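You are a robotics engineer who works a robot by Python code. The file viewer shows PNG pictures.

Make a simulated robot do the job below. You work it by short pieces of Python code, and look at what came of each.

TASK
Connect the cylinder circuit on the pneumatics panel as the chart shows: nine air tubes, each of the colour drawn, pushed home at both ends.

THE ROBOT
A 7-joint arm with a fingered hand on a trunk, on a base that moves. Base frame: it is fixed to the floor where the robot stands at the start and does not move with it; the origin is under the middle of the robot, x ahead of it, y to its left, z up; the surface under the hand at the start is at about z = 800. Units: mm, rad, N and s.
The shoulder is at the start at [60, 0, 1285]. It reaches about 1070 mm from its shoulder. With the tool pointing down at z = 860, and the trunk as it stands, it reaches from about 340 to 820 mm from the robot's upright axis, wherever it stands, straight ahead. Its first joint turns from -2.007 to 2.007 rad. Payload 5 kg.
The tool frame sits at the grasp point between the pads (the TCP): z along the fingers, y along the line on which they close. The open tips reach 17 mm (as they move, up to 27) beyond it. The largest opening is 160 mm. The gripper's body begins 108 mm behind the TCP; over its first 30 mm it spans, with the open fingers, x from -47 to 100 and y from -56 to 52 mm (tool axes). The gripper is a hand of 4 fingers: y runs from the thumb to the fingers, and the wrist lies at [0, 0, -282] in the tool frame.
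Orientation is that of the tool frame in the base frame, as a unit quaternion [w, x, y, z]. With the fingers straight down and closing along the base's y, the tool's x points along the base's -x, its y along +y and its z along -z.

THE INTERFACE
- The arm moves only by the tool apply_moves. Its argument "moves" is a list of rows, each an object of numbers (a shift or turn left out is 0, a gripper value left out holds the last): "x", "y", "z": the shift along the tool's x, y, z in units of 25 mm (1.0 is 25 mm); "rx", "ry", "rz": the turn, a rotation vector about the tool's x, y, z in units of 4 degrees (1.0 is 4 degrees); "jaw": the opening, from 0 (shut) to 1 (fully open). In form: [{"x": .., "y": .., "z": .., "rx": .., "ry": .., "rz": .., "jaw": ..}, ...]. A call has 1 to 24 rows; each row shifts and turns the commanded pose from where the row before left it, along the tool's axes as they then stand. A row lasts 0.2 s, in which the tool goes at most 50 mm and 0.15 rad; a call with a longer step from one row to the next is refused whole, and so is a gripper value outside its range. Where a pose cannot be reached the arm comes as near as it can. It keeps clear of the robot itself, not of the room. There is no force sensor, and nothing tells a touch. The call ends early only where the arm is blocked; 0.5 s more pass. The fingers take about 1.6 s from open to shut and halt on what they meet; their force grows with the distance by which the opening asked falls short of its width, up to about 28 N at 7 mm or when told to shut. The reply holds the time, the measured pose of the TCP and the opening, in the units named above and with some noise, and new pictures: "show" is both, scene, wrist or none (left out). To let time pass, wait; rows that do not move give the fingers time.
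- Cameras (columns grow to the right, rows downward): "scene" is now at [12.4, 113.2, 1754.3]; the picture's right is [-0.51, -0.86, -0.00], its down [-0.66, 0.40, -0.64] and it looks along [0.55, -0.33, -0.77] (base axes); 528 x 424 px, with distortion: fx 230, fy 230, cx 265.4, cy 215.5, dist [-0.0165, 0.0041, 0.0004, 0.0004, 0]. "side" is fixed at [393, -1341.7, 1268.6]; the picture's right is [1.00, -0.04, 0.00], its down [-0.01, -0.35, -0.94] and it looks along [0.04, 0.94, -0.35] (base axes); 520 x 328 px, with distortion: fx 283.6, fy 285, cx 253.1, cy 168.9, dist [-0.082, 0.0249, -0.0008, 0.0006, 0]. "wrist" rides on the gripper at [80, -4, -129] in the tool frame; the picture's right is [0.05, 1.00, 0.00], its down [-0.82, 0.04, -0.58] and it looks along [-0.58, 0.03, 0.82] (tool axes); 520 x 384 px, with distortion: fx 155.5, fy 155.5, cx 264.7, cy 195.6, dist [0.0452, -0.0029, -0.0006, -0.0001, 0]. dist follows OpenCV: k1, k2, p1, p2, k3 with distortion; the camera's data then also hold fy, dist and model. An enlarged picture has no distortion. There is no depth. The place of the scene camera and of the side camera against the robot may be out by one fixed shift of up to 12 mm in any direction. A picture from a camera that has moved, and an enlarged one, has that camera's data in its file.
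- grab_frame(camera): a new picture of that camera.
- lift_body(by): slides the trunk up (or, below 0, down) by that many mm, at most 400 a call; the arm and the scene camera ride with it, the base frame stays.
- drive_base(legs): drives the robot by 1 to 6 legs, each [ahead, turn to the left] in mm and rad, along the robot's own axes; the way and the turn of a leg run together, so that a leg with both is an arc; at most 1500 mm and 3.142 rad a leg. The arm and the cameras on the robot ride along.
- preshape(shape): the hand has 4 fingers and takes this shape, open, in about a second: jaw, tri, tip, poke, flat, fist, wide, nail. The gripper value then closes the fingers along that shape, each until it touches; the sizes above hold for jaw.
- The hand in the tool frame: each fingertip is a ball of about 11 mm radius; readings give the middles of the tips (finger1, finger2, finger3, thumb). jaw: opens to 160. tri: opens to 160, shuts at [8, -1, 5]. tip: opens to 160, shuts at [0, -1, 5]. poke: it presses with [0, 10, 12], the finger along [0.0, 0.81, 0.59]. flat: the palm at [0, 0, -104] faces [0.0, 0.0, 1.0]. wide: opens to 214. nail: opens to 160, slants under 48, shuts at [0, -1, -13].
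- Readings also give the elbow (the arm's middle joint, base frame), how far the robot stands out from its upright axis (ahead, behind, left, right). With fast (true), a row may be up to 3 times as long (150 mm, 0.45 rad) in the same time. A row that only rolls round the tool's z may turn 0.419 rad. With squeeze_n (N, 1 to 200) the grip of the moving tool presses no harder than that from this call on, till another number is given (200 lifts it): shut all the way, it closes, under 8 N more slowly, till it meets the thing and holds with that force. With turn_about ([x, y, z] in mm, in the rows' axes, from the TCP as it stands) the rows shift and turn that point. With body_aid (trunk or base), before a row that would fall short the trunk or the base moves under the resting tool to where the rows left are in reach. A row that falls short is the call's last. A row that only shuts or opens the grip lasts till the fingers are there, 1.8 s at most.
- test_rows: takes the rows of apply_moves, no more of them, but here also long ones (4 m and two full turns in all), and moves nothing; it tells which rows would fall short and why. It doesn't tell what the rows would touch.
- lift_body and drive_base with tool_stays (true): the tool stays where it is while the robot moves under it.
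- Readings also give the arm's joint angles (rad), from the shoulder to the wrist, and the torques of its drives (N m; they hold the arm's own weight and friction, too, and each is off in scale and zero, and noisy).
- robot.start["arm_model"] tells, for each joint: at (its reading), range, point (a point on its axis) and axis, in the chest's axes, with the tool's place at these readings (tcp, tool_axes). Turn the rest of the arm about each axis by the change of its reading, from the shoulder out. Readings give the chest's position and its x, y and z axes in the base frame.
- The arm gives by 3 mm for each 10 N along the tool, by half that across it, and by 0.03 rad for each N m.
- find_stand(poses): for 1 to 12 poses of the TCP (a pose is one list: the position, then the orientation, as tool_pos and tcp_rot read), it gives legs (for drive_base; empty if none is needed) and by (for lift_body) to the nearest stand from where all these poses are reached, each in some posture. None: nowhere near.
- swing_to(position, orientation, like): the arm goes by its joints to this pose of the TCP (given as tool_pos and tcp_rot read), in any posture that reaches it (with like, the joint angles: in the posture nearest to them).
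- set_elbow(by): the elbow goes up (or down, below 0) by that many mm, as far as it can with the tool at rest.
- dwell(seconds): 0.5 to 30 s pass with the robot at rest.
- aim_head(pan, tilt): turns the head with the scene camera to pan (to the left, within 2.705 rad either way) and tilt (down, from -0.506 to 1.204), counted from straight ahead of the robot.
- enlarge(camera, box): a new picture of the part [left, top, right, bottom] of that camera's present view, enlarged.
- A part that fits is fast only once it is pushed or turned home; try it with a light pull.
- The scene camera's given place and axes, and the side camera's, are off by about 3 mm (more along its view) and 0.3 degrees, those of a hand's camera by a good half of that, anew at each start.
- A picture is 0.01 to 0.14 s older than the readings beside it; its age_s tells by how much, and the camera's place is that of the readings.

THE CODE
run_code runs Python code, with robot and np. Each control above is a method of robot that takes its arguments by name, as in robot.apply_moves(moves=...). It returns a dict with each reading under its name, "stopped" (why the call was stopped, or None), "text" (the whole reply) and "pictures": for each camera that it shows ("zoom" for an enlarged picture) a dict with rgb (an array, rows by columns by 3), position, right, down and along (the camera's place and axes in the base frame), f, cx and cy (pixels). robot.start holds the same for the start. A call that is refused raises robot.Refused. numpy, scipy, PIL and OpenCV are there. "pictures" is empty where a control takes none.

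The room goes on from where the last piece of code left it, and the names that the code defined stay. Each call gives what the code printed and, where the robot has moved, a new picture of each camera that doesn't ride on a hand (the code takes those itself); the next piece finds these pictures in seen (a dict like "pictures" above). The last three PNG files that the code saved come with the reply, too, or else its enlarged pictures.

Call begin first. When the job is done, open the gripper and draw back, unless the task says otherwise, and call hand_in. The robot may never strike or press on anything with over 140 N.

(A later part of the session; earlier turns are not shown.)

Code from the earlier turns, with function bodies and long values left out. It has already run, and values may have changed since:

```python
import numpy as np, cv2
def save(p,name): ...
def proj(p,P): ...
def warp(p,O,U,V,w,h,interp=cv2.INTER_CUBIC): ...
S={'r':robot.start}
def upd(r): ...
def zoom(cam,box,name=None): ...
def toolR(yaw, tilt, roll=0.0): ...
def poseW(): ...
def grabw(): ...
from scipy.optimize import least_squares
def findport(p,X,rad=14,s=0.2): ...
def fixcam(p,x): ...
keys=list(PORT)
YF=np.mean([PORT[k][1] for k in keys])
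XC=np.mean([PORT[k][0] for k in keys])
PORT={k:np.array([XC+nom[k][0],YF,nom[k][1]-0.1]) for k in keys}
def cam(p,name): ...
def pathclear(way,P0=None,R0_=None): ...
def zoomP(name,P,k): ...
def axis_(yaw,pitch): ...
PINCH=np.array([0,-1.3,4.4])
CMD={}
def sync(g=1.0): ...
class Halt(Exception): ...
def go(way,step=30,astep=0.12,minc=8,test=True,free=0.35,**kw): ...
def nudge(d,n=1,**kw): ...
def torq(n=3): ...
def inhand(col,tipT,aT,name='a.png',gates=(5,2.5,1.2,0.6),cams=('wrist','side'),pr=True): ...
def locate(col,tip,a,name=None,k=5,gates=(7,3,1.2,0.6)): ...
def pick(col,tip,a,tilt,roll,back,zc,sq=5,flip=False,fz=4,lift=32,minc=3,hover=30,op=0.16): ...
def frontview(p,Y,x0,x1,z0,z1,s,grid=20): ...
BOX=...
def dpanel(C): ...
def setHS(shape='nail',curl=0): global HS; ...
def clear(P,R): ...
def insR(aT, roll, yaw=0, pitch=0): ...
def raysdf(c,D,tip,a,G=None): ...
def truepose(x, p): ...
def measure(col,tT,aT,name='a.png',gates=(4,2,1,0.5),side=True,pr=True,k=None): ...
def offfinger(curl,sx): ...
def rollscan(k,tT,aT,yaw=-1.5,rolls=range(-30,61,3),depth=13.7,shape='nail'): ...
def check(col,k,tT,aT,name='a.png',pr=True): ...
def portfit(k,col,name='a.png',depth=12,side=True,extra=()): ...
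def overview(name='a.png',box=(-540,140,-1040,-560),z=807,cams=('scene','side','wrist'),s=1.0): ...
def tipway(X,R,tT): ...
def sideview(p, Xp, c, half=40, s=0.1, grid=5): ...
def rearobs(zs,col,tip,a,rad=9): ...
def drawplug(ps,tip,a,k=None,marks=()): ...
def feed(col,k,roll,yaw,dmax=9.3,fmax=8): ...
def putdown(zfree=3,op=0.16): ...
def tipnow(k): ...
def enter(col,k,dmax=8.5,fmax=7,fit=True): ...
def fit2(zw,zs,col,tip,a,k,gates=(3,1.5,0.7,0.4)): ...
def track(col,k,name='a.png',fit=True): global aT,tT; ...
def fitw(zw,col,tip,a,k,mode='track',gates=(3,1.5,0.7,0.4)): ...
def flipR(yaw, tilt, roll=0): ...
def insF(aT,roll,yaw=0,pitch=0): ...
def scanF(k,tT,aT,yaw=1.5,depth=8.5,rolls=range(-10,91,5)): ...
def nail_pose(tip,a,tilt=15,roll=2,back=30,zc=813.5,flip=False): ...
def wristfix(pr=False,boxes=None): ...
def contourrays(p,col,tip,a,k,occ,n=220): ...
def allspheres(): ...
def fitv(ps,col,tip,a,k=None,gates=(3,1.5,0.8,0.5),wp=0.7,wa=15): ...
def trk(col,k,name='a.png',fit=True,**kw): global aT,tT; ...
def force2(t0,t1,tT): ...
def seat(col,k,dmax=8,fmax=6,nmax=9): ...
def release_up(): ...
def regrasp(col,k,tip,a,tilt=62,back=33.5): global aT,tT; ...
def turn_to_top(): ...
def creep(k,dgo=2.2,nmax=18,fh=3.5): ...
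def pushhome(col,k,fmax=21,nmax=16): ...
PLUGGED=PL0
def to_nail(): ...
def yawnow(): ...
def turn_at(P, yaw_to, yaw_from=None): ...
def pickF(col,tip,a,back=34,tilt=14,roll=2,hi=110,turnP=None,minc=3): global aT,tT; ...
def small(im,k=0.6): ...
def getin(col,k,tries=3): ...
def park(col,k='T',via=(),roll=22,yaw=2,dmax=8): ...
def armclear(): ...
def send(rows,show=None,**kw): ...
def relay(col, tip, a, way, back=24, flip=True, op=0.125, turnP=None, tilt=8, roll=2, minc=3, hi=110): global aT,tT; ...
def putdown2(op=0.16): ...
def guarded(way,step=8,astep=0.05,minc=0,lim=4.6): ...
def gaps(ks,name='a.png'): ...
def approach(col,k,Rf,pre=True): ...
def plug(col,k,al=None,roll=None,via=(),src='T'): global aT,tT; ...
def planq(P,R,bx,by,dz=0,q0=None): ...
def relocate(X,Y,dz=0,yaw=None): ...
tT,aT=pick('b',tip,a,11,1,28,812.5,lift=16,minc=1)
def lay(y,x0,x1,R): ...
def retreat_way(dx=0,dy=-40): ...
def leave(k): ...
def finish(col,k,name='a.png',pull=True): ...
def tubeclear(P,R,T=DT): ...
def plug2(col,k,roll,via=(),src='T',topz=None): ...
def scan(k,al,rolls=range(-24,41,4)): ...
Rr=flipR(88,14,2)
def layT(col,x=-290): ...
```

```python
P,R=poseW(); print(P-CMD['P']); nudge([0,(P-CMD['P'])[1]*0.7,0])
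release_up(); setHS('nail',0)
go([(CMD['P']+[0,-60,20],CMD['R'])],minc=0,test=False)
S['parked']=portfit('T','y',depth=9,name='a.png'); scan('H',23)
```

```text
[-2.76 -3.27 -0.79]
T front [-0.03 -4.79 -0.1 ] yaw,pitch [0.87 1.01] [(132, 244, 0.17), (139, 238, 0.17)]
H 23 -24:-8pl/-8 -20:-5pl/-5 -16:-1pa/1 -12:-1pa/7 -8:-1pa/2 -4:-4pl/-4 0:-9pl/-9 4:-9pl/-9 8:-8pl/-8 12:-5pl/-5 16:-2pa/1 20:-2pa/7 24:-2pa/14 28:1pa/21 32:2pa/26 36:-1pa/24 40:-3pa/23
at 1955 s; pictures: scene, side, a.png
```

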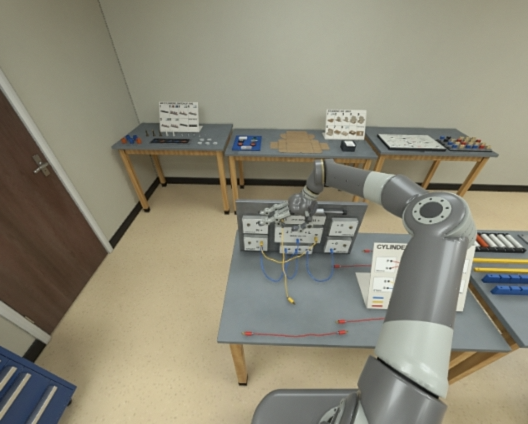

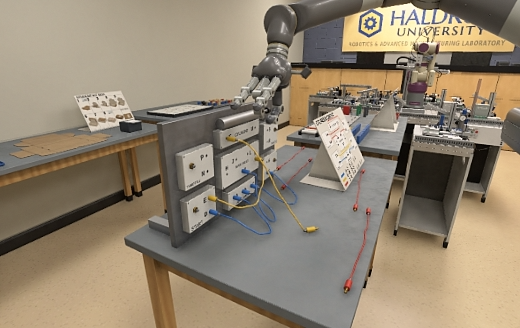

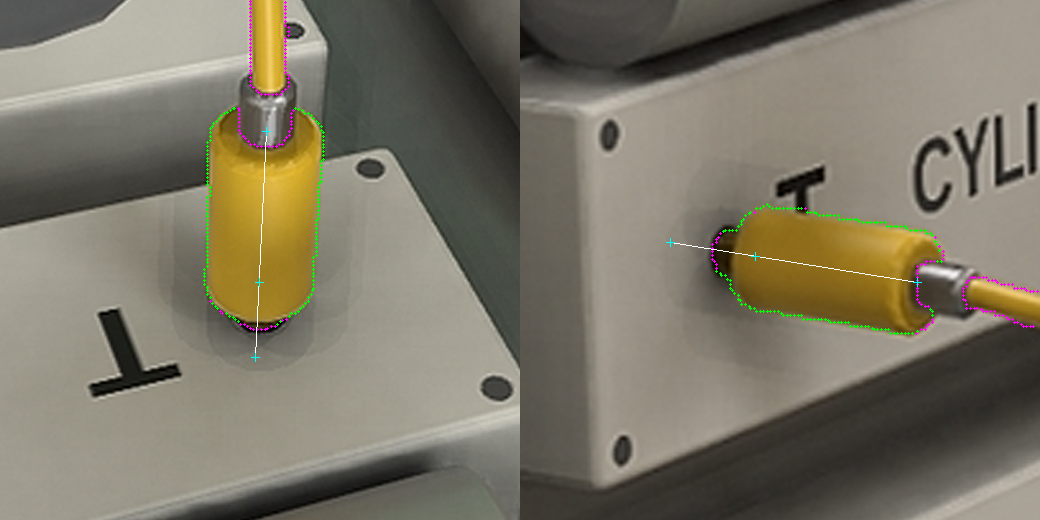

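```python
plug('y','H',al=25,roll=29)
guarded([([-200,-760,1090],toolR(0,30))],step=14); overview('b.png',cams=('side','wrist'))
```

```text
T front [ 0.48 -5.04 -0.26] yaw,pitch [1.17 1.32] [(159, 269, 0.15), (144, 238, 0.16)]
grip error [ 0.73  1.41 -0.94]
10.0 [[29.8, 103.3, 0.7], [-0.6, 14.8, 6.4], [-29.8, 102.2, 2.0], [0.1, -16.3, 3.5]] [-2.09  0.39  1.15]
pull [ 2.2 -0.  -0.5  0.2]
tip-port [  0.32 -19.97   1.82] yaw,pitch [ 1.37 -0.59] moved [ 1.49  1.12 -0.39] [222, 77] ro None n 4 w 8.6
al 23.2 pinch-to-tip 31.4
carry lag 2.5
tip-port [  0.35 -13.16   1.82] yaw,pitch [-0.28  1.02] moved [2.33 1.05 1.82] [102, 170] ro 2.8 n 5 w 8.7
tip-port [-0.82 -6.03 -0.15] yaw,pitch [-3.13 -0.12] moved [ 0.47 -0.53  0.62] [222, 188] ro 0.6 n 5 w 8.7
(-0.8 -6.0 -0.1|3) (1.8 -4.7 1.1|-2) (1.2 -3.7 1.1|2) (-0.4 -3.4 -0.1|2) (-0.3 -2.2 -0.4|1) (0.7 -2.5 -0.9|-0) (0.4 -0.4 -1.4|-2) (0.4 -0.5 -1.3|-0) (-0.8 -0.8 0.4|-1) (0.8 -0.5 1.1|-2) (-0.3 -1.2 1.8|2) (-0.5 -1.0 1.4|1) (-0.7 -1.0 1.3|-1) (-0.6 -0.9 1.3|-3) (0.3 1.5 -1.4|-2) (0.5 1.9 -1.4|-2) (0.3 1.9 -1.3|-2) (0.2 1.0 0.3|0) free
tip-port [ 0.19  3.19 -0.4 ] yaw,pitch [-5.43  0.34] moved [-0.19  0.73 -0.07] [181, 124] ro 2.2 n 3 w 9.4
(-0.3 4.8 0.4|-3 -0) (-1.2 6.0 -1.1|-5 0) (-1.0 7.0 -0.2|-7 0) (-0.8 9.4 -0.3|-7 -0) (-0.7 9.6 -0.6|-12 2) (0.6 9.5 -0.4|-18 2) (0.4 10.0 -0.5|-16 0) (-0.4 14.3 0.5|-15 0) (0.1 15.8 1.0|-12 0) (0.4 16.3 0.7|-17 1) (0.9 16.4 0.0|-20 -1) (0.6 16.7 -0.2|-24 0)
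pull [-3.2, 3.2, 4.3]
{'table': (124.4, 3), 'panel': (9.7, 0), 'nuts': (76.6, 3), 'chart': (99.0, 0), 'plugs': (25.1, 3)}
retreat lag 2.1
H front [ 0.01  0.62 -0.03] yaw,pitch [-0.73 -0.09] [(149, 244, 0.13), (138, 227, 0.16)]
at 2055 s; pictures: scene, side, a.png, b.png
```

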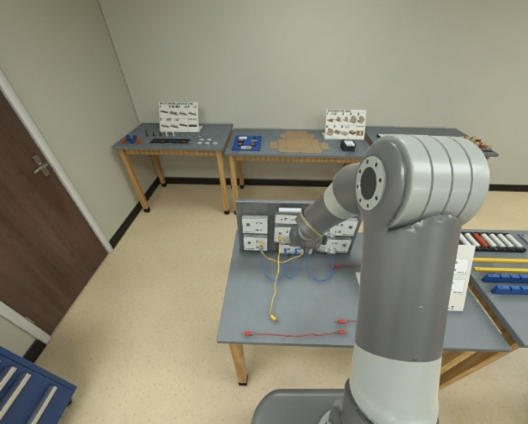

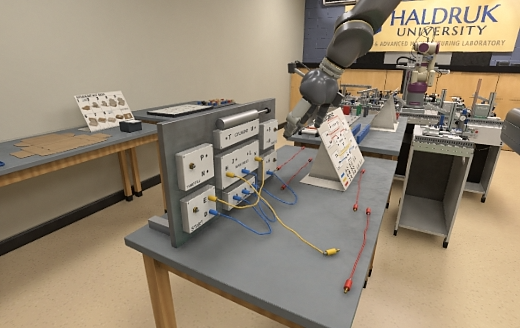

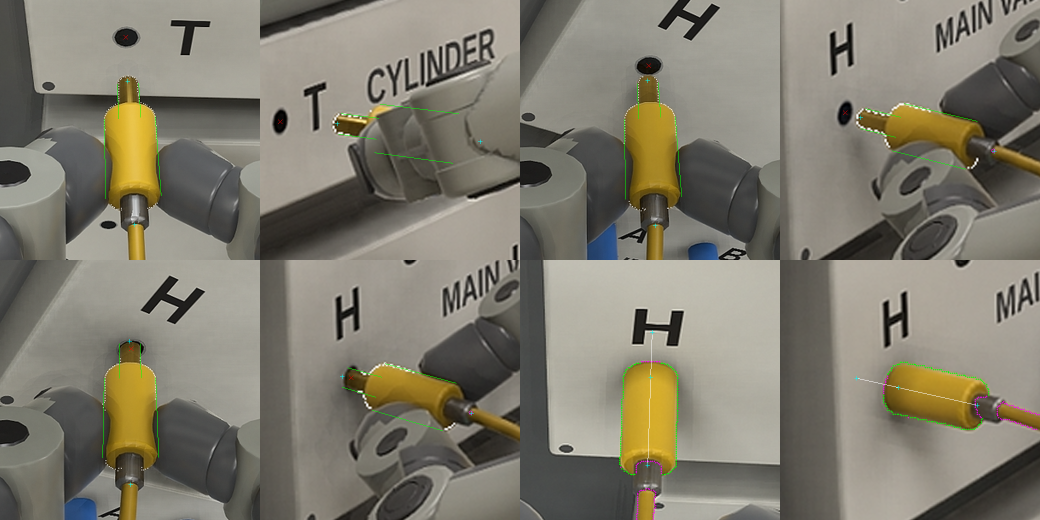

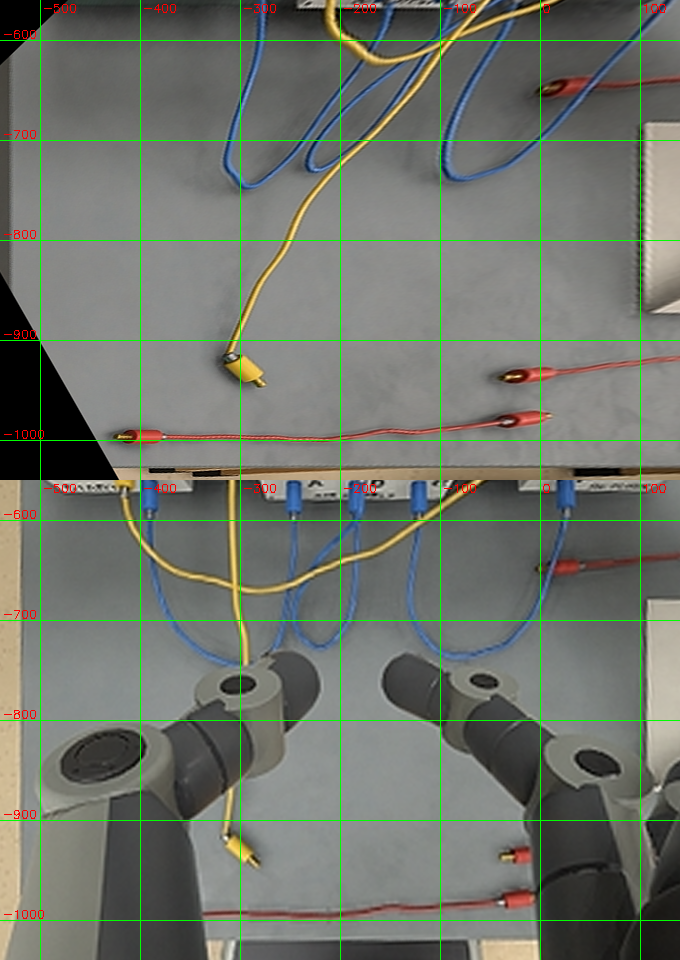

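```python
pickF('y',np.array([-279,-944,807.]),axis_(np.radians(-131),0),turnP=[-280,-860,1030])
save(S['pickim'],'b.png')
park('y',via=[tipway([-230,-850,900],flipR(-85,14,2),tT),tipway([-230,-770,1010],flipR(-30,14,2),tT)])
scan('G',23); scan('G',28)
```

```text
clear {'table': (-0.1, 0), 'panel': (210.6, 21), 'nuts': (227.6, 52), 'chart': (99.0, 0), 'plugs': (178.5, 21)}
located [-276.24 -945.76  807.01] -131.9 [(146, 259, 0.16)]
located [-275.94 -947.34  807.03] -131.9 [(130, 249, 0.18)]
touch -0.8 [ 0.31  0.37 -0.38] [812.38 823.97 812.21] [-1.72 -1.12  4.54]
closed 8.9 [[30.0, 124.9, -14.6], [0.5, 13.6, -11.3], [-30.0, 124.4, -13.7], [-0.1, -18.5, -14.3]] [810.89 823.97 812.92] [-0.68 -0.64  2.21]
lifted 7.6 [[30.0, 108.0, -1.9], [-0.2, 11.9, -11.7], [-29.7, 106.0, -0.8], [-0.1, -18.5, -14.3]]
held w 5.6 tT [-28.18  -3.77   1.93] al 76.2 pinch-to-tip 31.0 [173] [-0.08  1.01  0.33  1.84 -0.94  0.77  1.52]
tip-port [ -1.58 -41.97  -0.22] yaw,pitch [1.83 0.46] moved [-1.24  1.16  1.67] [177, 97] ro 2.2 n 3 w 4.2
tip-port [ -0.9  -15.48  -0.93] yaw,pitch [1.68 0.42] moved [-1.44  0.62  0.65] [173, 101] ro 1.4 n 4 w 4.2
tip-port [ 0.   -3.55 -0.6 ] yaw,pitch [ 1.92 -0.32] moved [ 0.21 -1.15  0.02] [143, 116] ro 1.5 n 4 w 4.2
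(0.0 -3.5 -0.6|0) (0.3 -4.3 0.9|-0) (-1.2 -1.3 -0.1|0) (-1.2 -1.3 -0.2|0) (-0.3 -1.9 -0.3|0) (-0.4 -1.9 -0.3|0) (-0.5 -1.4 1.1|-1) (2.5 -1.3 0.4|1) (-0.4 0.4 0.0|-0) (0.8 0.3 -0.2|1) (0.9 0.4 -0.1|-0) (0.7 1.0 -0.5|0) (1.1 2.1 -0.2|-1) (0.5 2.7 0.7|-0) free
tip-port [-0.15  3.   -0.54] yaw,pitch [ 3.   -0.46] moved [-1.05 -0.26 -2.05] [116, 125] ro 1.5 n 4 w 4.3
(0.2 3.7 -1.5|-1 -1) (0.3 5.0 -1.5|-3 -1) (0.5 6.9 -0.6|-2 -0) (-0.7 7.9 0.1|-3 -1)
tip-port [-1.36  7.46 -0.56] yaw,pitch [ 3.19 -1.82] moved [ 0.2  -1.5   1.12] [120, 130] ro 2.5 n 4 w 3.7
T front [ 0.77 -5.39 -0.07] yaw,pitch [-0.08 -0.95] [(123, 244, 0.13), (147, 245, 0.17)]
G 23 -24:2pa/19 -20:3pa/20 -16:3pa/22 -12:3pa/23 -8:2pa/24 -4:2pa/24 0:1pa/23 4:3pa/24 8:5pa/24 12:1pa/23 16:-2pa/22 20:-2pa/20 24:-2pa/19 28:-2pa/17 32:-2pa/16 36:-3pa/15 40:-3pa/13
G 28 -24:0pa/19 -20:1pa/20 -16:1pa/22 -12:1pa/23 -8:1pa/23 -4:-0pa/22 0:-1pa/21 4:1pa/20 8:5pa/21 12:-0pa/22 16:-4pa/22 20:-4pa/20 24:-4pa/19 28:-5pa/18 32:-5pa/16 36:-5pa/15 40:-6nu/13
at 2102 s; pictures: scene, side, b.png, a.png
```

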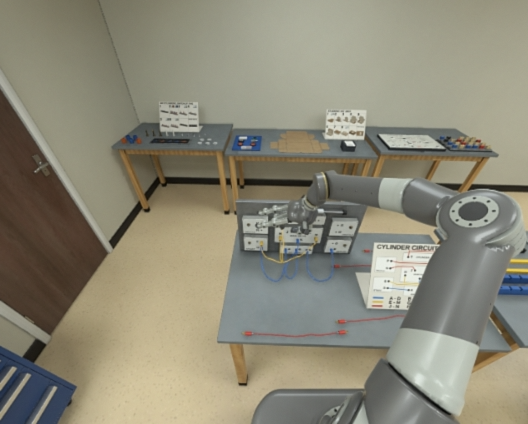

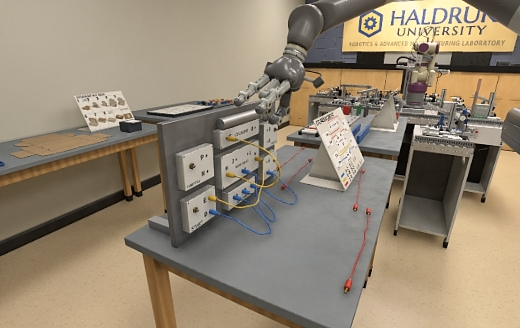

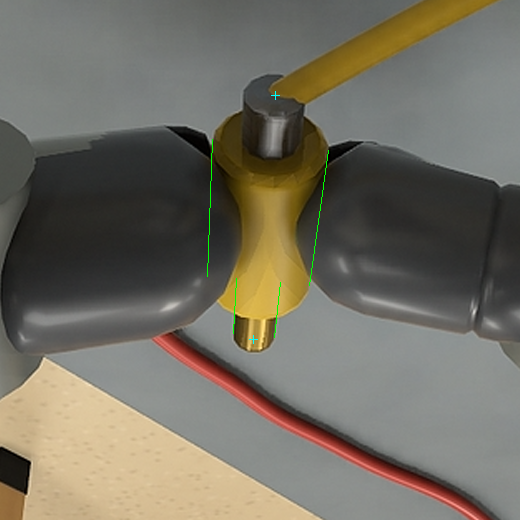

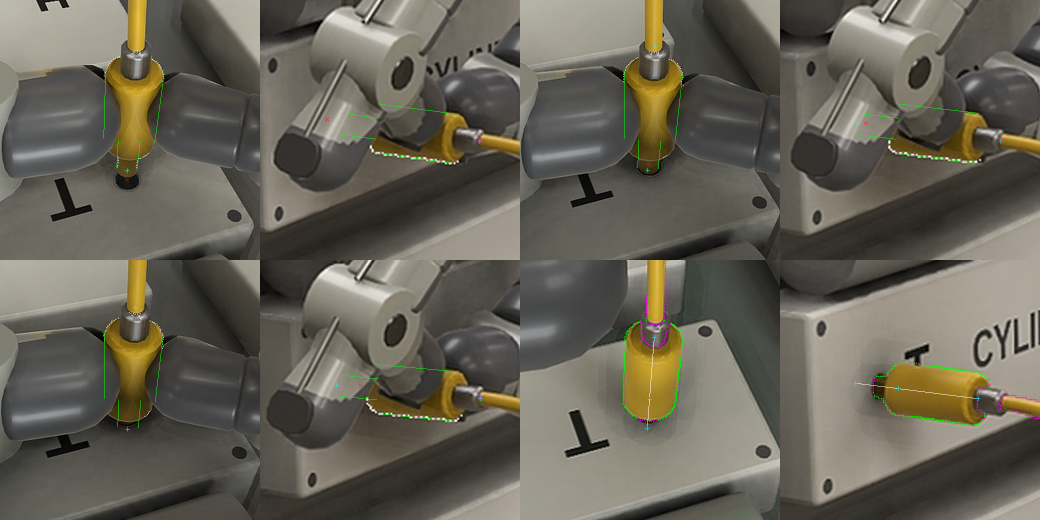

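```python
def appr_check(k,al,roll,pts):
    a_=np.array([np.sin(np.radians(al)),0,np.cos(np.radians(al))]); t_=PINCH+a_*32; R=insR(a_,roll,-2)
    for d in pts:
        o=[]
        for cu in (2,1,0):
            setHS('tip',cu); c=clear(PORT[k]+d-R@t_,R); o.append((c['chart'][0],c['plugs'][0]))
        print(d,o)
appr_check('G',23,7,[[0,-55,70],[0,-50,6],[0,-40,0],[0,-25,0],[0,-14,0],[0,14,0],[-20,-50,6],[-15,-40,0],[-25,-55,70]])
```

```text
[0, -55, 70] [(9.3, 71.8), (-3.5, 71.8), (-16.4, 71.8)]
[0, -50, 6] [(8.6, 50.2), (-5.3, 50.2), (-19.4, 50.2)]
[0, -40, 0] [(11.4, 39.1), (-0.9, 39.1), (-14.4, 39.1)]
[0, -25, 0] [(15.0, 30.1), (5.3, 30.1), (-5.0, 30.1)]
[0, -14, 0] [(20.8, 25.9), (11.4, 25.9), (1.1, 25.9)]
[0, 14, 0] [(37.2, 24.3), (31.0, 24.3), (23.9, 24.3)]
[-20, -50, 6] [(27.5, 52.4), (14.2, 52.4), (0.1, 52.4)]
[-15, -40, 0] [(25.4, 41.1), (12.3, 41.1), (-4.7, 41.1)]
[-25, -55, 70] [(33.1, 54.8), (19.6, 54.8), (5.1, 54.8)]
at 2102 s; pictures: none, as the robot has not moved
```

```python
def offx(k,d): return -0.55*max(d-16,0) if (PORT[k][0]>-20) else 0.
def approach(col,k,Rf,pre=True):
    Ri=Rf(aT); Pi=PORT[k]-Ri@tT
    if pre: guarded([(Pi+[offx(k,40),-40,0],Ri),(Pi+[0,-14,0],Ri)],minc=-1)
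    e=trk(col,k,name=None); b=S['true'][0]-CMD['P']
    Ri=S['rR'].T@Rf(aT); Pi=PORT[k]-Rf(aT)@tT
    go([(Pi+[0,-4.5,0]-(0.5*(b-S['rb'])+S['rb']),Ri)],step=6,minc=-5,test=False,free=0); S['t0']=torq()
    return trk(col,k)
def plug2(col,k,roll,via=(),src='T',topz=None):
    Rf=lambda a:insR(a,roll,-2); ims=S['ims'][:1]
    top=PORT[k]+[offx(k,58),-55,0]; top[2]=topz or S.pop('topz',None) or max(top[2]+30,min(top[2]+130,1040))
    way=([tipway(PORT[src]+[0,-55,0],insR(aT,0,-2),tT)] if src else [])+[tipway(v,Rf(aT),tT) for v in via]+[tipway(top,Rf(aT),tT),tipway(PORT[k]+[offx(k,50),-50,6],Rf(aT),tT)]
    print('carry lag',guarded(way,step=10,minc=1))
    approach(col,k,Rf); ims.append(S['fitim'])
    ok=getin(col,k); ims.append(S['fitim'])
    if not ok: save(np.vstack(ims[1:]),'a.png'); raise Halt('not in')
    pushhome(col,k)
    tip,a=finish(col,k,name=None); ims.append(S['fitim'])
    ims=[small(i,0.5) for i in ims]; save(np.vstack([np.hstack(ims[:2]),np.hstack(ims[2:])]),'a.png')
def leave(k):
    setHS('tip',0); u=-CMD['R'][:,2].copy(); u[1]=0; u/=np.linalg.norm(u); R=CMD['R']
    P1=CMD['P']+u*12+[0,-14,0]
    if PORT[k][0]>-20:
        P1=CMD['P']+u*12+[0,-10,0]; P2=P1+[0,-4,20]; P3=P2+[-20,-8,26]; P4=P3+[-18,-18,max(20,min(70,1080-P3[2]))]; way=[(P1,R),(P2,R),(P3,R),(P4,toolR(0,55,0))]
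    else:
        P2=P1+[0,-40,16]; P3=np.array([P2[0],P2[1]-10,max(P2[2]+45,min(P2[2]+130,1010))]); way=[(P1,R),(P2,R),(P3,toolR(0,55,0))]
    PL=list(PLUGGED)
    if k in PLUGGED: PLUGGED.remove(k)
    try:
        print(pathclear(way,CMD['P'],R)); m=guarded(way,minc=-2)
    finally: PLUGGED[:]=PL
    print('retreat lag',m)
S['topz']=985
plug('y','G',al=25,roll=7,via=[PORT['G']+[-110,-58,115]])
guarded([([-200,-760,1090],toolR(0,30))],step=14); overview('b.png',cams=('side','wrist'))
```

```text
T front [ 0.23 -6.05  0.16] yaw,pitch [ 0.14 -0.68] [(159, 281, 0.14), (142, 240, 0.16)]
grip error [ 0.51  1.04 -0.15]
7.9 [[30.7, 105.2, -0.5], [-0.7, 14.4, 7.0], [-30.1, 103.2, 0.1], [-0.3, -16.4, 4.5]] [ 0.63  4.25 -1.04]
pull [ 3.1 -2.6 -0.7  0.1]
tip-port [ -0.29 -22.57   0.38] yaw,pitch [ 0.92 -2.15] moved [-2.2  -1.08  1.01] [144, 87] ro None n 5 w 7.9
al 21.5 pinch-to-tip 32.6
carry lag 2.7
tip-port [  0.82 -15.04  -0.75] yaw,pitch [-1.02  0.48] moved [ 0.36 -0.01 -1.05] [212, 100] ro None n 3 w 8.0
tip-port [ 0.54 -5.05 -0.15] yaw,pitch [-1.87 -0.24] moved [0.57 0.57 1.22] [183, 111] ro None n 3 w 8.0
(0.5 -5.1 -0.2|-2) (0.4 -3.9 -0.7|-0) (0.8 -2.4 1.1|2) (-0.6 -2.5 0.0|2) (0.6 -1.6 0.6|3) (-0.7 -0.2 0.7|-0) (-0.5 -0.3 -0.6|2) (-0.6 -0.8 -0.7|1) (-0.4 0.9 -0.1|-0) (0.5 1.6 0.1|1) (0.1 2.0 0.1|-3) (0.7 2.8 0.7|-2) free
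tip-port [0.08 2.46 0.33] yaw,pitch [-0.78  0.82] moved [ 0.39 -1.82 -0.42] [143, 75] ro None n 1 w 8.1
(-1.5 3.2 -1.6|-4 1) (-0.0 4.8 -0.4|-3 -1) (-1.0 7.2 0.7|-4 1) (0.5 7.8 0.7|-5 -1) (0.5 10.3 -0.4|-7 0) (-0.7 10.0 -0.8|-10 0) (-0.8 12.4 0.5|-8 -2) (0.7 15.6 0.6|-10 1) (0.7 15.7 0.6|-11 -1) (0.8 16.0 0.6|-14 -2) (-1.4 14.4 -0.3|-16 -3) (-1.5 14.6 -0.3|-19 -2) (-1.4 15.7 -0.7|-23 -4)
pull [-3.3, -0.9, 4.1]
{'table': (97.7, 35), 'panel': (8.6, 0), 'nuts': (19.7, 8), 'chart': (14.1, 35), 'plugs': (20.4, 1)}
retreat lag 2.6
G front [ 0.85  0.7  -0.26] yaw,pitch [-0.51 -0.15] [(51, 235, 0.15), (70, 259, 0.19)]
at 2200 s; pictures: scene, side, a.png, b.png
```

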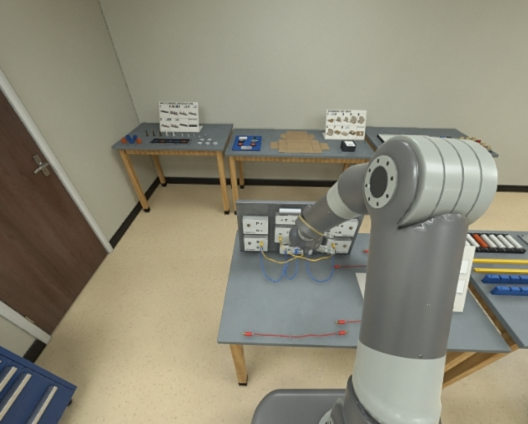

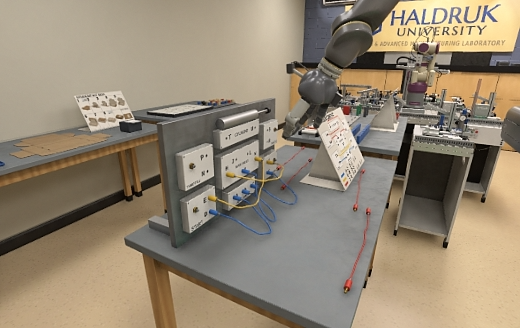

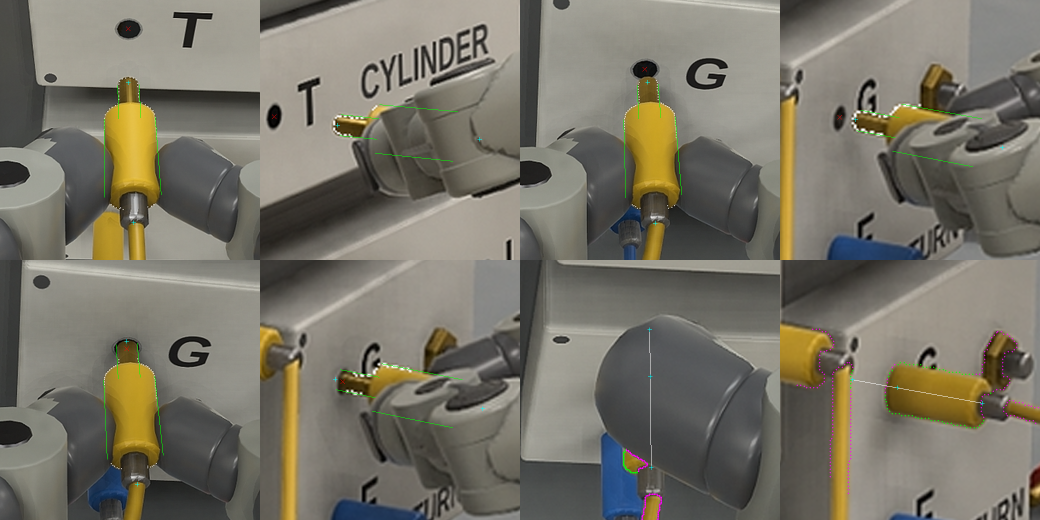

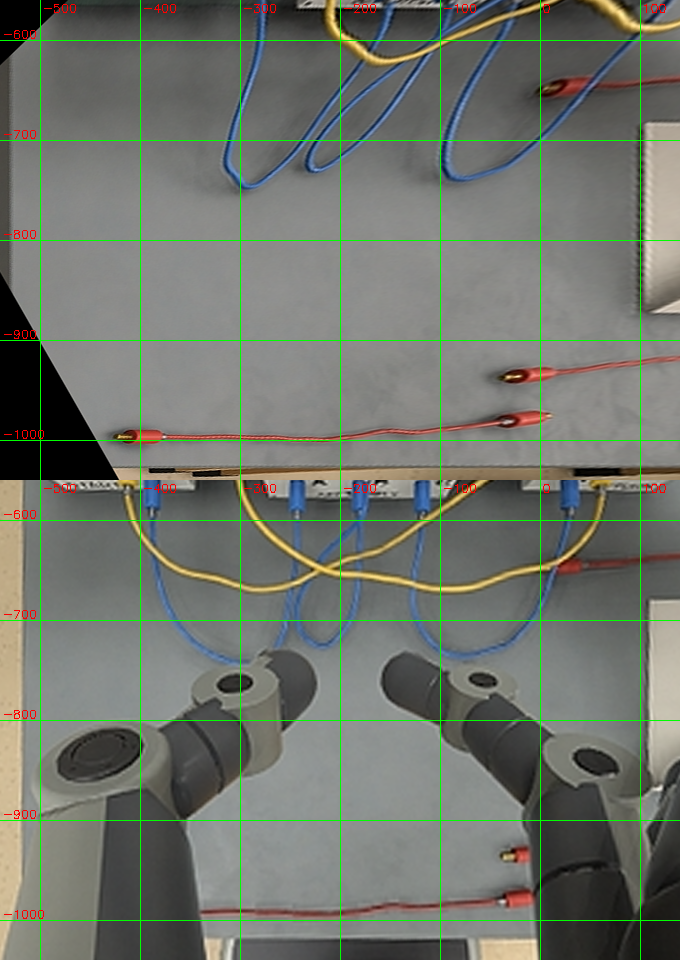

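```python
print(BOX,keys)
obs={}
def findscrew(p,X,rad=5.5,s=0.15):
    n=int(2*rad/s); H,Wd=p['rgb'].shape[:2]
    uv=proj(p,X+np.array([[-rad,0,-rad],[rad,0,-rad],[-rad,0,rad],[rad,0,rad]]))
    if (uv<0).any() or (uv[:,0]>Wd-1).any() or (uv[:,1]>H-1).any(): return None
    O=X+np.array([-rad,0,rad]); im=warp(p,O,[s,0,0],[0,0,-s],n,n); g=cv2.cvtColor(im,cv2.COLOR_RGB2GRAY).astype(float)
    hi=np.percentile(g,65); lo=np.percentile(g,4)
    if hi-lo<30 or lo>0.7*hi: return None
    m=(g<(hi+lo)/2).astype(np.uint8); N,lab,stt,cen=cv2.connectedComponentsWithStats(m)
    for i in range(1,N):
        x,y,w,h,a=stt[i]
        if x==0 or y==0 or x+w>=n or y+h>=n: continue
        d=2*np.sqrt(a/np.pi)*s
        if 3.2<d<6 and 0.72<w/h<1.4 and a/(w*h)>0.68:
            Xp=O+np.array([cen[i][0]*s,0,-cen[i][1]*s]); return proj(p,Xp),Xp,d
SC0={}
for i,b in enumerate(BOX):
    for j,(x,z) in enumerate([(b[0]+6,b[2]+6),(b[1]-6,b[2]+6),(b[0]+6,b[3]-6),(b[1]-6,b[3]-6)]): SC0[(i,j)]=np.array([XC+x,YF,z])
ims=[]
for X in (-330,-190,-70):
    guarded([([X,-690,1060],toolR(0,62))],step=20)
    x,n=wristfix(pr=True,boxes=([60,20,280,183],[240,20,460,183],[60,130,280,293],[240,130,460,293]))
    for b in ([60,20,280,183],[240,20,460,183],[60,130,280,293],[240,130,460,293]):
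        p=fixcam(cam(zoom('wrist',b),'wrist'),x)
        for k,Xs in SC0.items():
            if np.linalg.norm(Xs-p['position'])>300: continue
            f=findscrew(p,Xs)
            if f is not None: obs.setdefault(k,[]).append(np.r_[(f[1]-Xs)[[0,2]],f[2]])
    ims.append(grabw()['rgb'])
for k in sorted(obs): print(k,np.round(obs[k],1).tolist())
save(np.hstack(ims),'a.png')
```

```text
[(-270, -150, 840, 935), (-270, -150, 965, 1060), (150, 270, 840, 935), (150, 270, 965, 1060), (-115, 115, 908, 1012), (-115, 115, 1035, 1089), (-85, 85, 822, 885)] ['T', 'U', 'P', 'N', 'E', 'D', 'J', 'L', 'H', 'M', 'K', 'A', 'B', 'C', 'S', 'R', 'G', 'F']
wristfix PNTNJLNNJL [-1.11 -0.34  0.04] [ 0.06 -0.06 -0.06] res 0.07
wristfix TPNJUJLSRNJJLSR [ 0.42  0.99 -0.16] [ 0.1  -0.07 -0.04] res 0.12
wristfix TUJLUSRJLSR [ 0.09  1.56 -0.74] [ 0.02 -0.01 -0.07] res 0.1
(1, 2) [[-0.8, 1.0, 4.1]]
(1, 3) [[1.1, 1.1, 4.1], [1.1, 1.0, 4.1], [1.4, 1.0, 4.1]]
(3, 2) [[-1.3, 1.1, 4.1], [-1.1, 1.1, 4.1]]
(3, 3) [[0.9, 1.1, 4.1]]
(4, 2) [[-1.0, 1.2, 4.0], [-1.0, 1.1, 4.1], [-0.7, 1.1, 4.0], [-0.8, 1.1, 4.0]]
(4, 3) [[0.9, 1.2, 4.0], [0.8, 1.1, 4.0], [1.1, 1.3, 4.1], [1.1, 1.2, 4.0], [1.1, 1.1, 4.0], [1.0, 1.1, 4.1]]
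(5, 0) [[-1.0, -0.9, 4.0], [-0.7, -0.9, 4.0]]
(5, 1) [[0.9, -0.9, 4.0], [1.1, -0.8, 4.0], [1.1, -0.8, 4.0]]
(5, 2) [[-0.9, 0.1, 4.1], [-0.7, 0.2, 4.1]]
(5, 3) [[0.9, 0.2, 4.1], [1.1, 0.2, 4.1], [1.1, 0.2, 4.1]]
at 2220 s; pictures: scene, side, a.png
```

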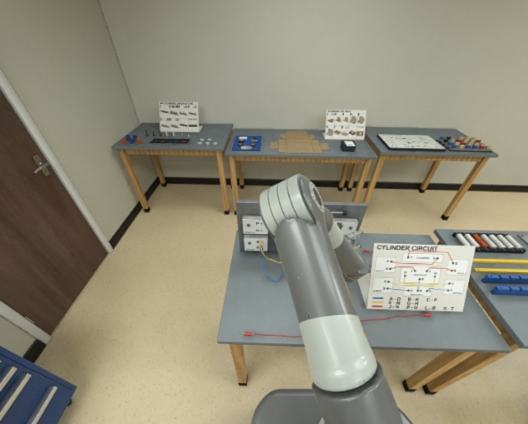

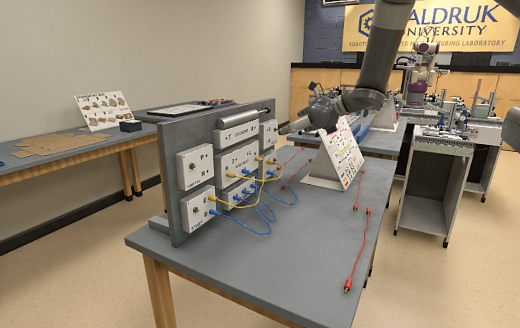

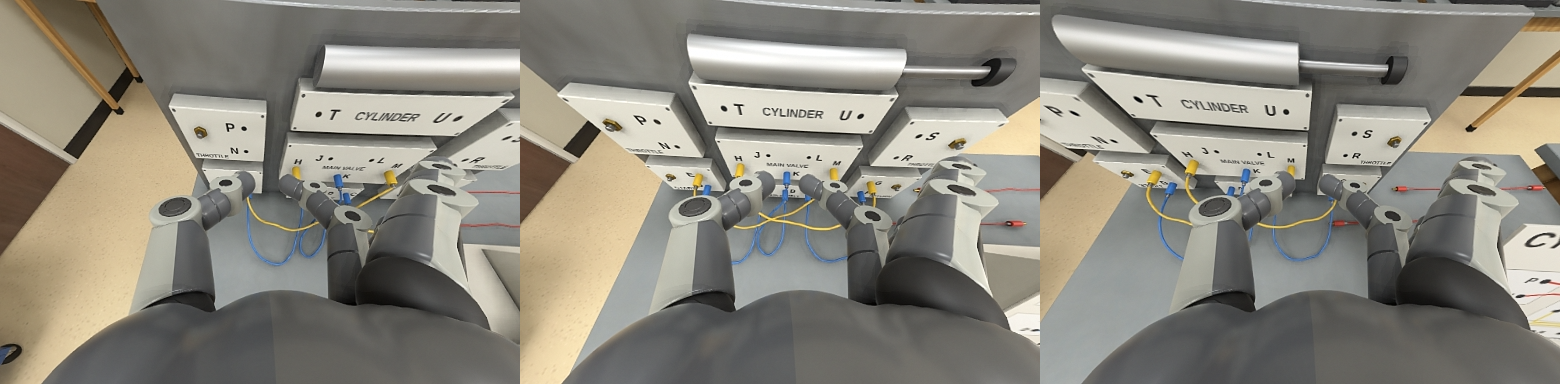

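```python
SC={}
for i,b in enumerate(BOX):
    top=b[3]-(1 if i==5 else 0)
    for j,(x,z) in enumerate([(b[0]+5,b[2]+5),(b[1]-5,b[2]+5),(b[0]+5,top-5),(b[1]-5,top-5)]): SC[(i,j)]=np.array([XC+x+0.05,YF,z+0.1])
def wristfix(pr=False,boxes=None):
    flip=poseW()[1][1,0]<-0.3
    boxes=boxes or (([50,90,280,260],[250,90,480,260]) if flip else ([60,20,280,183],[240,20,460,183]))
    ps=[cam(zoom('wrist',b),'wrist') for b in boxes]
    ob=[]
    for p in ps:
        for k in keys:
            if k in PLUGGED: continue
            d=PORT[k]-p['position']
            if np.linalg.norm(d)>340 or d[1]/np.linalg.norm(d)<0.2: continue
            f=findport(p,PORT[k],rad=9)
            if f is not None and 6.3<f[2]<8.2: ob.append((p,k,f[0],PORT[k]))
        for k,X in SC.items():
            d=X-p['position']
            if np.linalg.norm(d)>250 or d[1]/np.linalg.norm(d)<0.3: continue
            f=findscrew(p,X,rad=6)
            if f is not None and 3.6<f[2]<4.6: ob.append((p,'.',f[0],X))
    if not ob: return np.zeros(6),0
    def res(x): return np.r_[np.concatenate([(proj(fixcam(p,x),X)-uv)/0.17 for p,k,uv,X in ob]),x/[1.2,1.2,1.2,.003,.003,.003]]
    s=least_squares(res,np.zeros(6),loss='soft_l1',f_scale=2,x_scale=[1,1,1,.003,.003,.003])
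    s=least_squares(res,s.x,loss='cauchy',f_scale=2,x_scale=[1,1,1,.003,.003,.003])
    if pr: print('wristfix',''.join(o[1] for o in ob),s.x[:3],np.degrees(s.x[3:]),'res',round(np.abs(s.fun[:-6]).max()*0.17,2))
    return s.x,len(ob)
wristfix(pr=True)
guarded([([-220,-780,1090],toolR(0,30))],step=20)
pickF('r',np.array([-424,-996,807.]),axis_(np.radians(90),0),turnP=[-380,-900,1030])
save(S['pickim'],'b.png')
```

```text
wristfix TUJL..USR... [-0.01  1.64 -0.74] [ 0.02 -0.03 -0.08] res 0.37
clear {'table': (-0.1, 0), 'panel': (329.3, 4), 'nuts': (315.9, 4), 'chart': (99.0, 0), 'plugs': (293.6, 4)}
located [-426.75 -997.19  806.95] 90.1 [(145, 223, 0.19)]
located [-427.85 -996.55  806.99] 90.1 [(150, 246, 0.14)]
touch -2.3 [-0.31 -0.16  0.08] [812.35 825.56 813.65] [-0.06  1.65  7.97]
closed 9.4 [[30.4, 121.7, -11.8], [0.2, 13.0, -11.8], [-29.7, 124.1, -15.2], [-0.9, -19.1, -14.0]] [811.88 825.76 813.32] [-0.56  1.7   2.92]
lifted 8.1 [[30.0, 107.9, -2.7], [0.2, 12.4, -12.3], [-30.6, 106.8, -2.0], [-0.9, -19.1, -14.0]]
held w 6.0 tT [-31.17  -0.42   0.2 ] al 76.1 pinch-to-tip 33.4 [154] [ 0.41  1.24  0.83  2.15 -1.83  0.62 -1.61]
at 2256 s; pictures: scene, side, b.png
```

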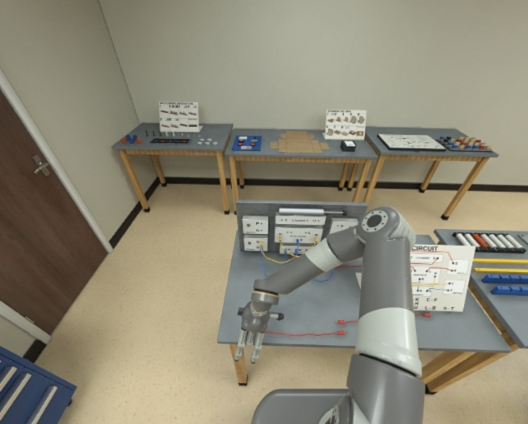

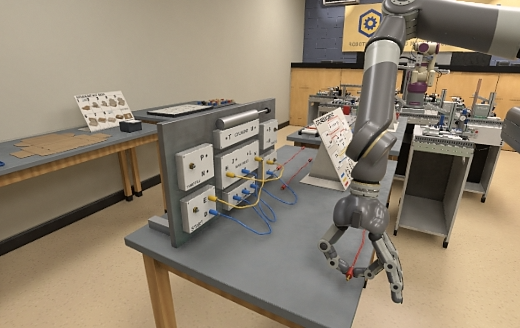

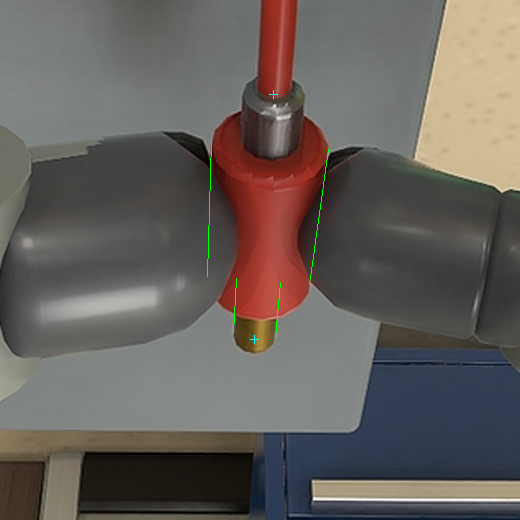

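```python
go([tipway([-410,-960,960],flipR(80,14,2),tT),tipway([-360,-910,1130],flipR(55,14,2),tT),tipway([-310,-870,1240],flipR(25,14,2),tT)],step=14,astep=0.08,minc=5)
layT('r'); scan('N',23); scan('J',23)
```

```text
tip-port [  2.47 -43.91   1.62] yaw,pitch [-1.79 10.53] moved [ 1.39 -3.01  3.32] [209, 103] ro None n 6 w 4.4
tip-port [  1.97 -16.1   -1.1 ] yaw,pitch [1.27 0.61] moved [-0.04 -0.83  0.19] [205, 117] ro 1.1 n 6 w 4.4
tip-port [ 0.51 -4.7   0.13] yaw,pitch [1.67 0.62] moved [ 0.53  0.01 -1.83] [186, 134] ro 2.3 n 5 w 4.4
(0.5 -4.7 0.1|-1) (0.7 -3.6 -1.0|1) (0.7 -3.9 -1.0|-0) (-1.0 -1.6 0.7|-1) (-0.5 -2.4 0.0|0) (0.1 -0.6 -0.9|1) (0.8 0.5 0.4|1) (-0.0 0.8 0.2|0) (-0.7 3.3 0.4|0) free
tip-port [-0.12  1.29 -0.03] yaw,pitch [1.4  0.28] moved [-0.56 -1.46  0.66] [148, 140] ro 0.9 n 5 w 4.4
(-0.1 1.3 -0.0|0) (-0.1 0.1 -1.9|-1) (0.0 0.1 -2.0|0) (0.0 0.1 -1.5|0) (0.4 -0.4 0.5|0) (0.5 2.0 0.7|-2) (0.7 2.1 0.8|-1) (-1.6 1.4 0.4|-3) (-1.4 1.9 0.4|-2) (-1.4 4.6 1.2|-3) free
tip-port [-0.05  5.95  0.12] yaw,pitch [ 1.23 -1.13] moved [ 1.68  1.06 -0.41] [127, 139] ro 1.0 n 5 w 2.8
(1.6 5.1 1.8|-2 -1) (1.0 7.1 -0.7|-5 0) (1.9 7.5 -0.7|-6 -1) (1.9 7.7 -0.6|-9 1)
tip-port [ 0.58  8.67 -0.24] yaw,pitch [-0.75 -0.96] moved [-1.67 -0.32  0.71] [225, 134] ro 1.1 n 5 w 2.8
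T front [-0.66 -4.81  0.42] yaw,pitch [-2.04  1.88] [(86, 245, 0.24), (82, 237, 0.21)]
N 23 -24:-1pa/6 -20:-1pa/-0 -16:-6pl/-6 -12:-11pl/-11 -8:-14pl/-14 -4:-13pl/-13 0:-6pl/-6 4:1pl/1 8:-1pa/8 12:-2pa/15 16:-2pa/22 20:-2pa/29 24:-2pa/36 28:-2pa/43 32:-2pa/50 36:-2pa/50 40:1pa/48
J 23 -24:-5pl/-5 -20:-1pa/4 -16:-1pa/10 -12:-1pa/6 -8:-1pa/1 -4:-1pa/-1 0:-3pl/-3 4:-1pa/-0 8:3pa/6 12:-0pa/12 16:-2pa/10 20:-2pa/8 24:-2pa/6 28:-2pa/4 32:-2pa/3 36:-3pa/2 40:-3pa/1
at 2299 s; pictures: scene, side, a.png
```

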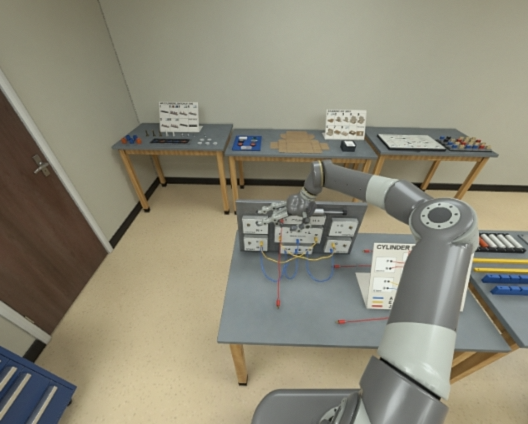

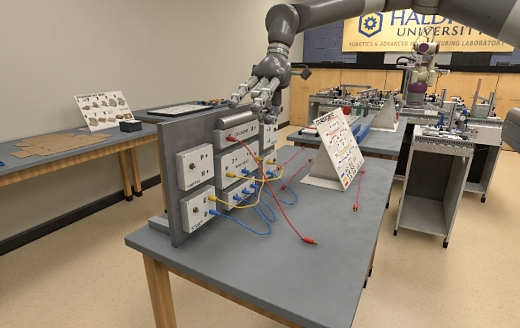

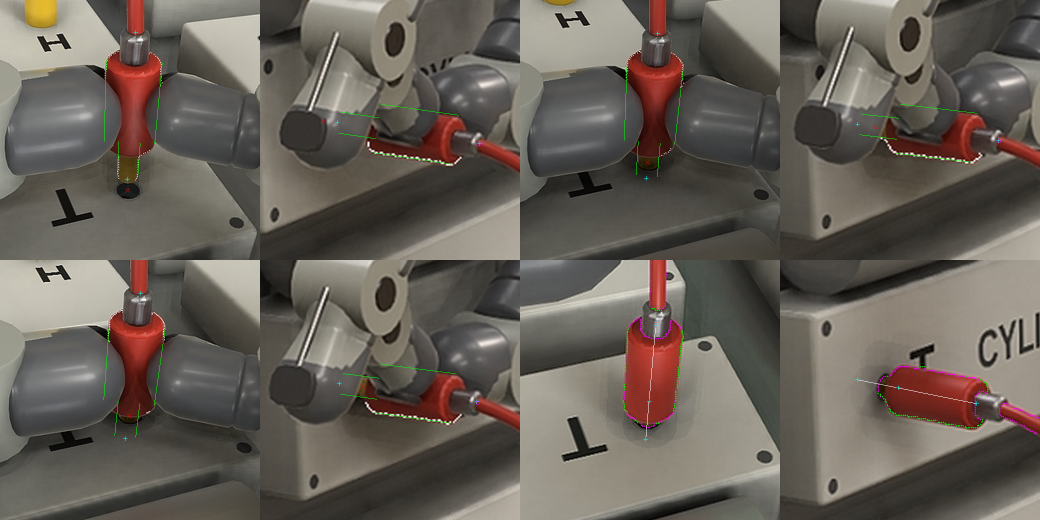

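```python
plug('r','N',al=23,roll=16)
guarded([([-200,-760,1090],toolR(0,30))],step=14); overview('b.png',cams=('side','wrist'))
```

```text
T front [-0.   -5.18 -0.75] yaw,pitch [-1.97 -1.21] [(119, 266, 0.14), (75, 237, 0.21)]
grip error [-0.15  1.02  0.3 ]
10.3 [[29.7, 103.1, 1.9], [0.3, 13.6, 6.0], [-30.7, 103.5, 0.4], [0.3, -16.7, 3.6]] [ 0.61  1.04 -0.15]
pull [3.7 0.4 0.9 1.6]
tip-port [ -0.78 -21.02   0.72] yaw,pitch [-0.21  0.16] moved [-0.23 -0.87  2.48] [151, 113] ro None n 8 w 10.3
al 21.9 pinch-to-tip 32.8
carry lag 3.0
tip-port [ -0.13 -13.72   0.48] yaw,pitch [-0.64  0.68] moved [ 0.31  1.31 -0.04] [151, 187] ro 0.3 n 11 w 10.2
tip-port [-1.22 -5.36 -0.34] yaw,pitch [-1.63  0.2 ] moved [ 0.17  0.04 -0.82] [138, 160] ro None n 11 w 10.2
(-1.2 -5.4 -0.3|-4) (-0.2 -4.0 -0.9|3) (-0.6 -2.7 -0.6|2) (-0.6 -2.1 -0.4|1) (-0.3 -0.8 0.1|-2) (0.4 -0.6 2.1|2) (0.4 0.0 -1.9|-2) (0.1 -1.1 -0.9|2) (1.0 1.8 0.1|1) (0.9 1.9 -0.1|-1) (-1.4 1.9 -0.7|-2) (0.2 2.0 2.0|-1) (1.0 1.9 0.1|0) (0.6 2.1 -0.2|-1) (-1.0 4.1 -0.0|2) free
tip-port [-1.37  4.18  0.03] yaw,pitch [2.55 1.79] moved [ 0.66 -0.26  0.67] [160, 85] ro None n 9 w 10.3
(0.5 4.5 -0.6|-1 -1) (1.0 6.0 -0.7|-3 -1) (-0.4 6.9 0.4|-5 -2) (1.2 9.1 -0.6|-5 -2) (1.1 9.5 -0.4|-7 -1) (0.1 9.4 -1.6|-11 -3) (0.4 11.2 -0.1|-16 -0) (0.2 11.6 0.1|-14 -2) (0.5 14.7 -0.2|-11 -2) (0.4 15.0 -0.4|-16 -0) (0.9 16.1 -0.0|-19 -1) (1.1 16.4 -0.2|-22 -2)
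pull [-1.8, 3.1, 6.6]
{'table': (178.1, 0), 'panel': (12.5, 0), 'nuts': (18.8, 1), 'chart': (99.0, 0), 'plugs': (52.6, 32)}
retreat lag 2.4
N front [ 0.09  0.41 -0.38] yaw,pitch [-1.3  -2.26] [(127, 245, 0.23), (101, 260, 0.21)]
at 2397 s; pictures: scene, side, a.png, b.png
```

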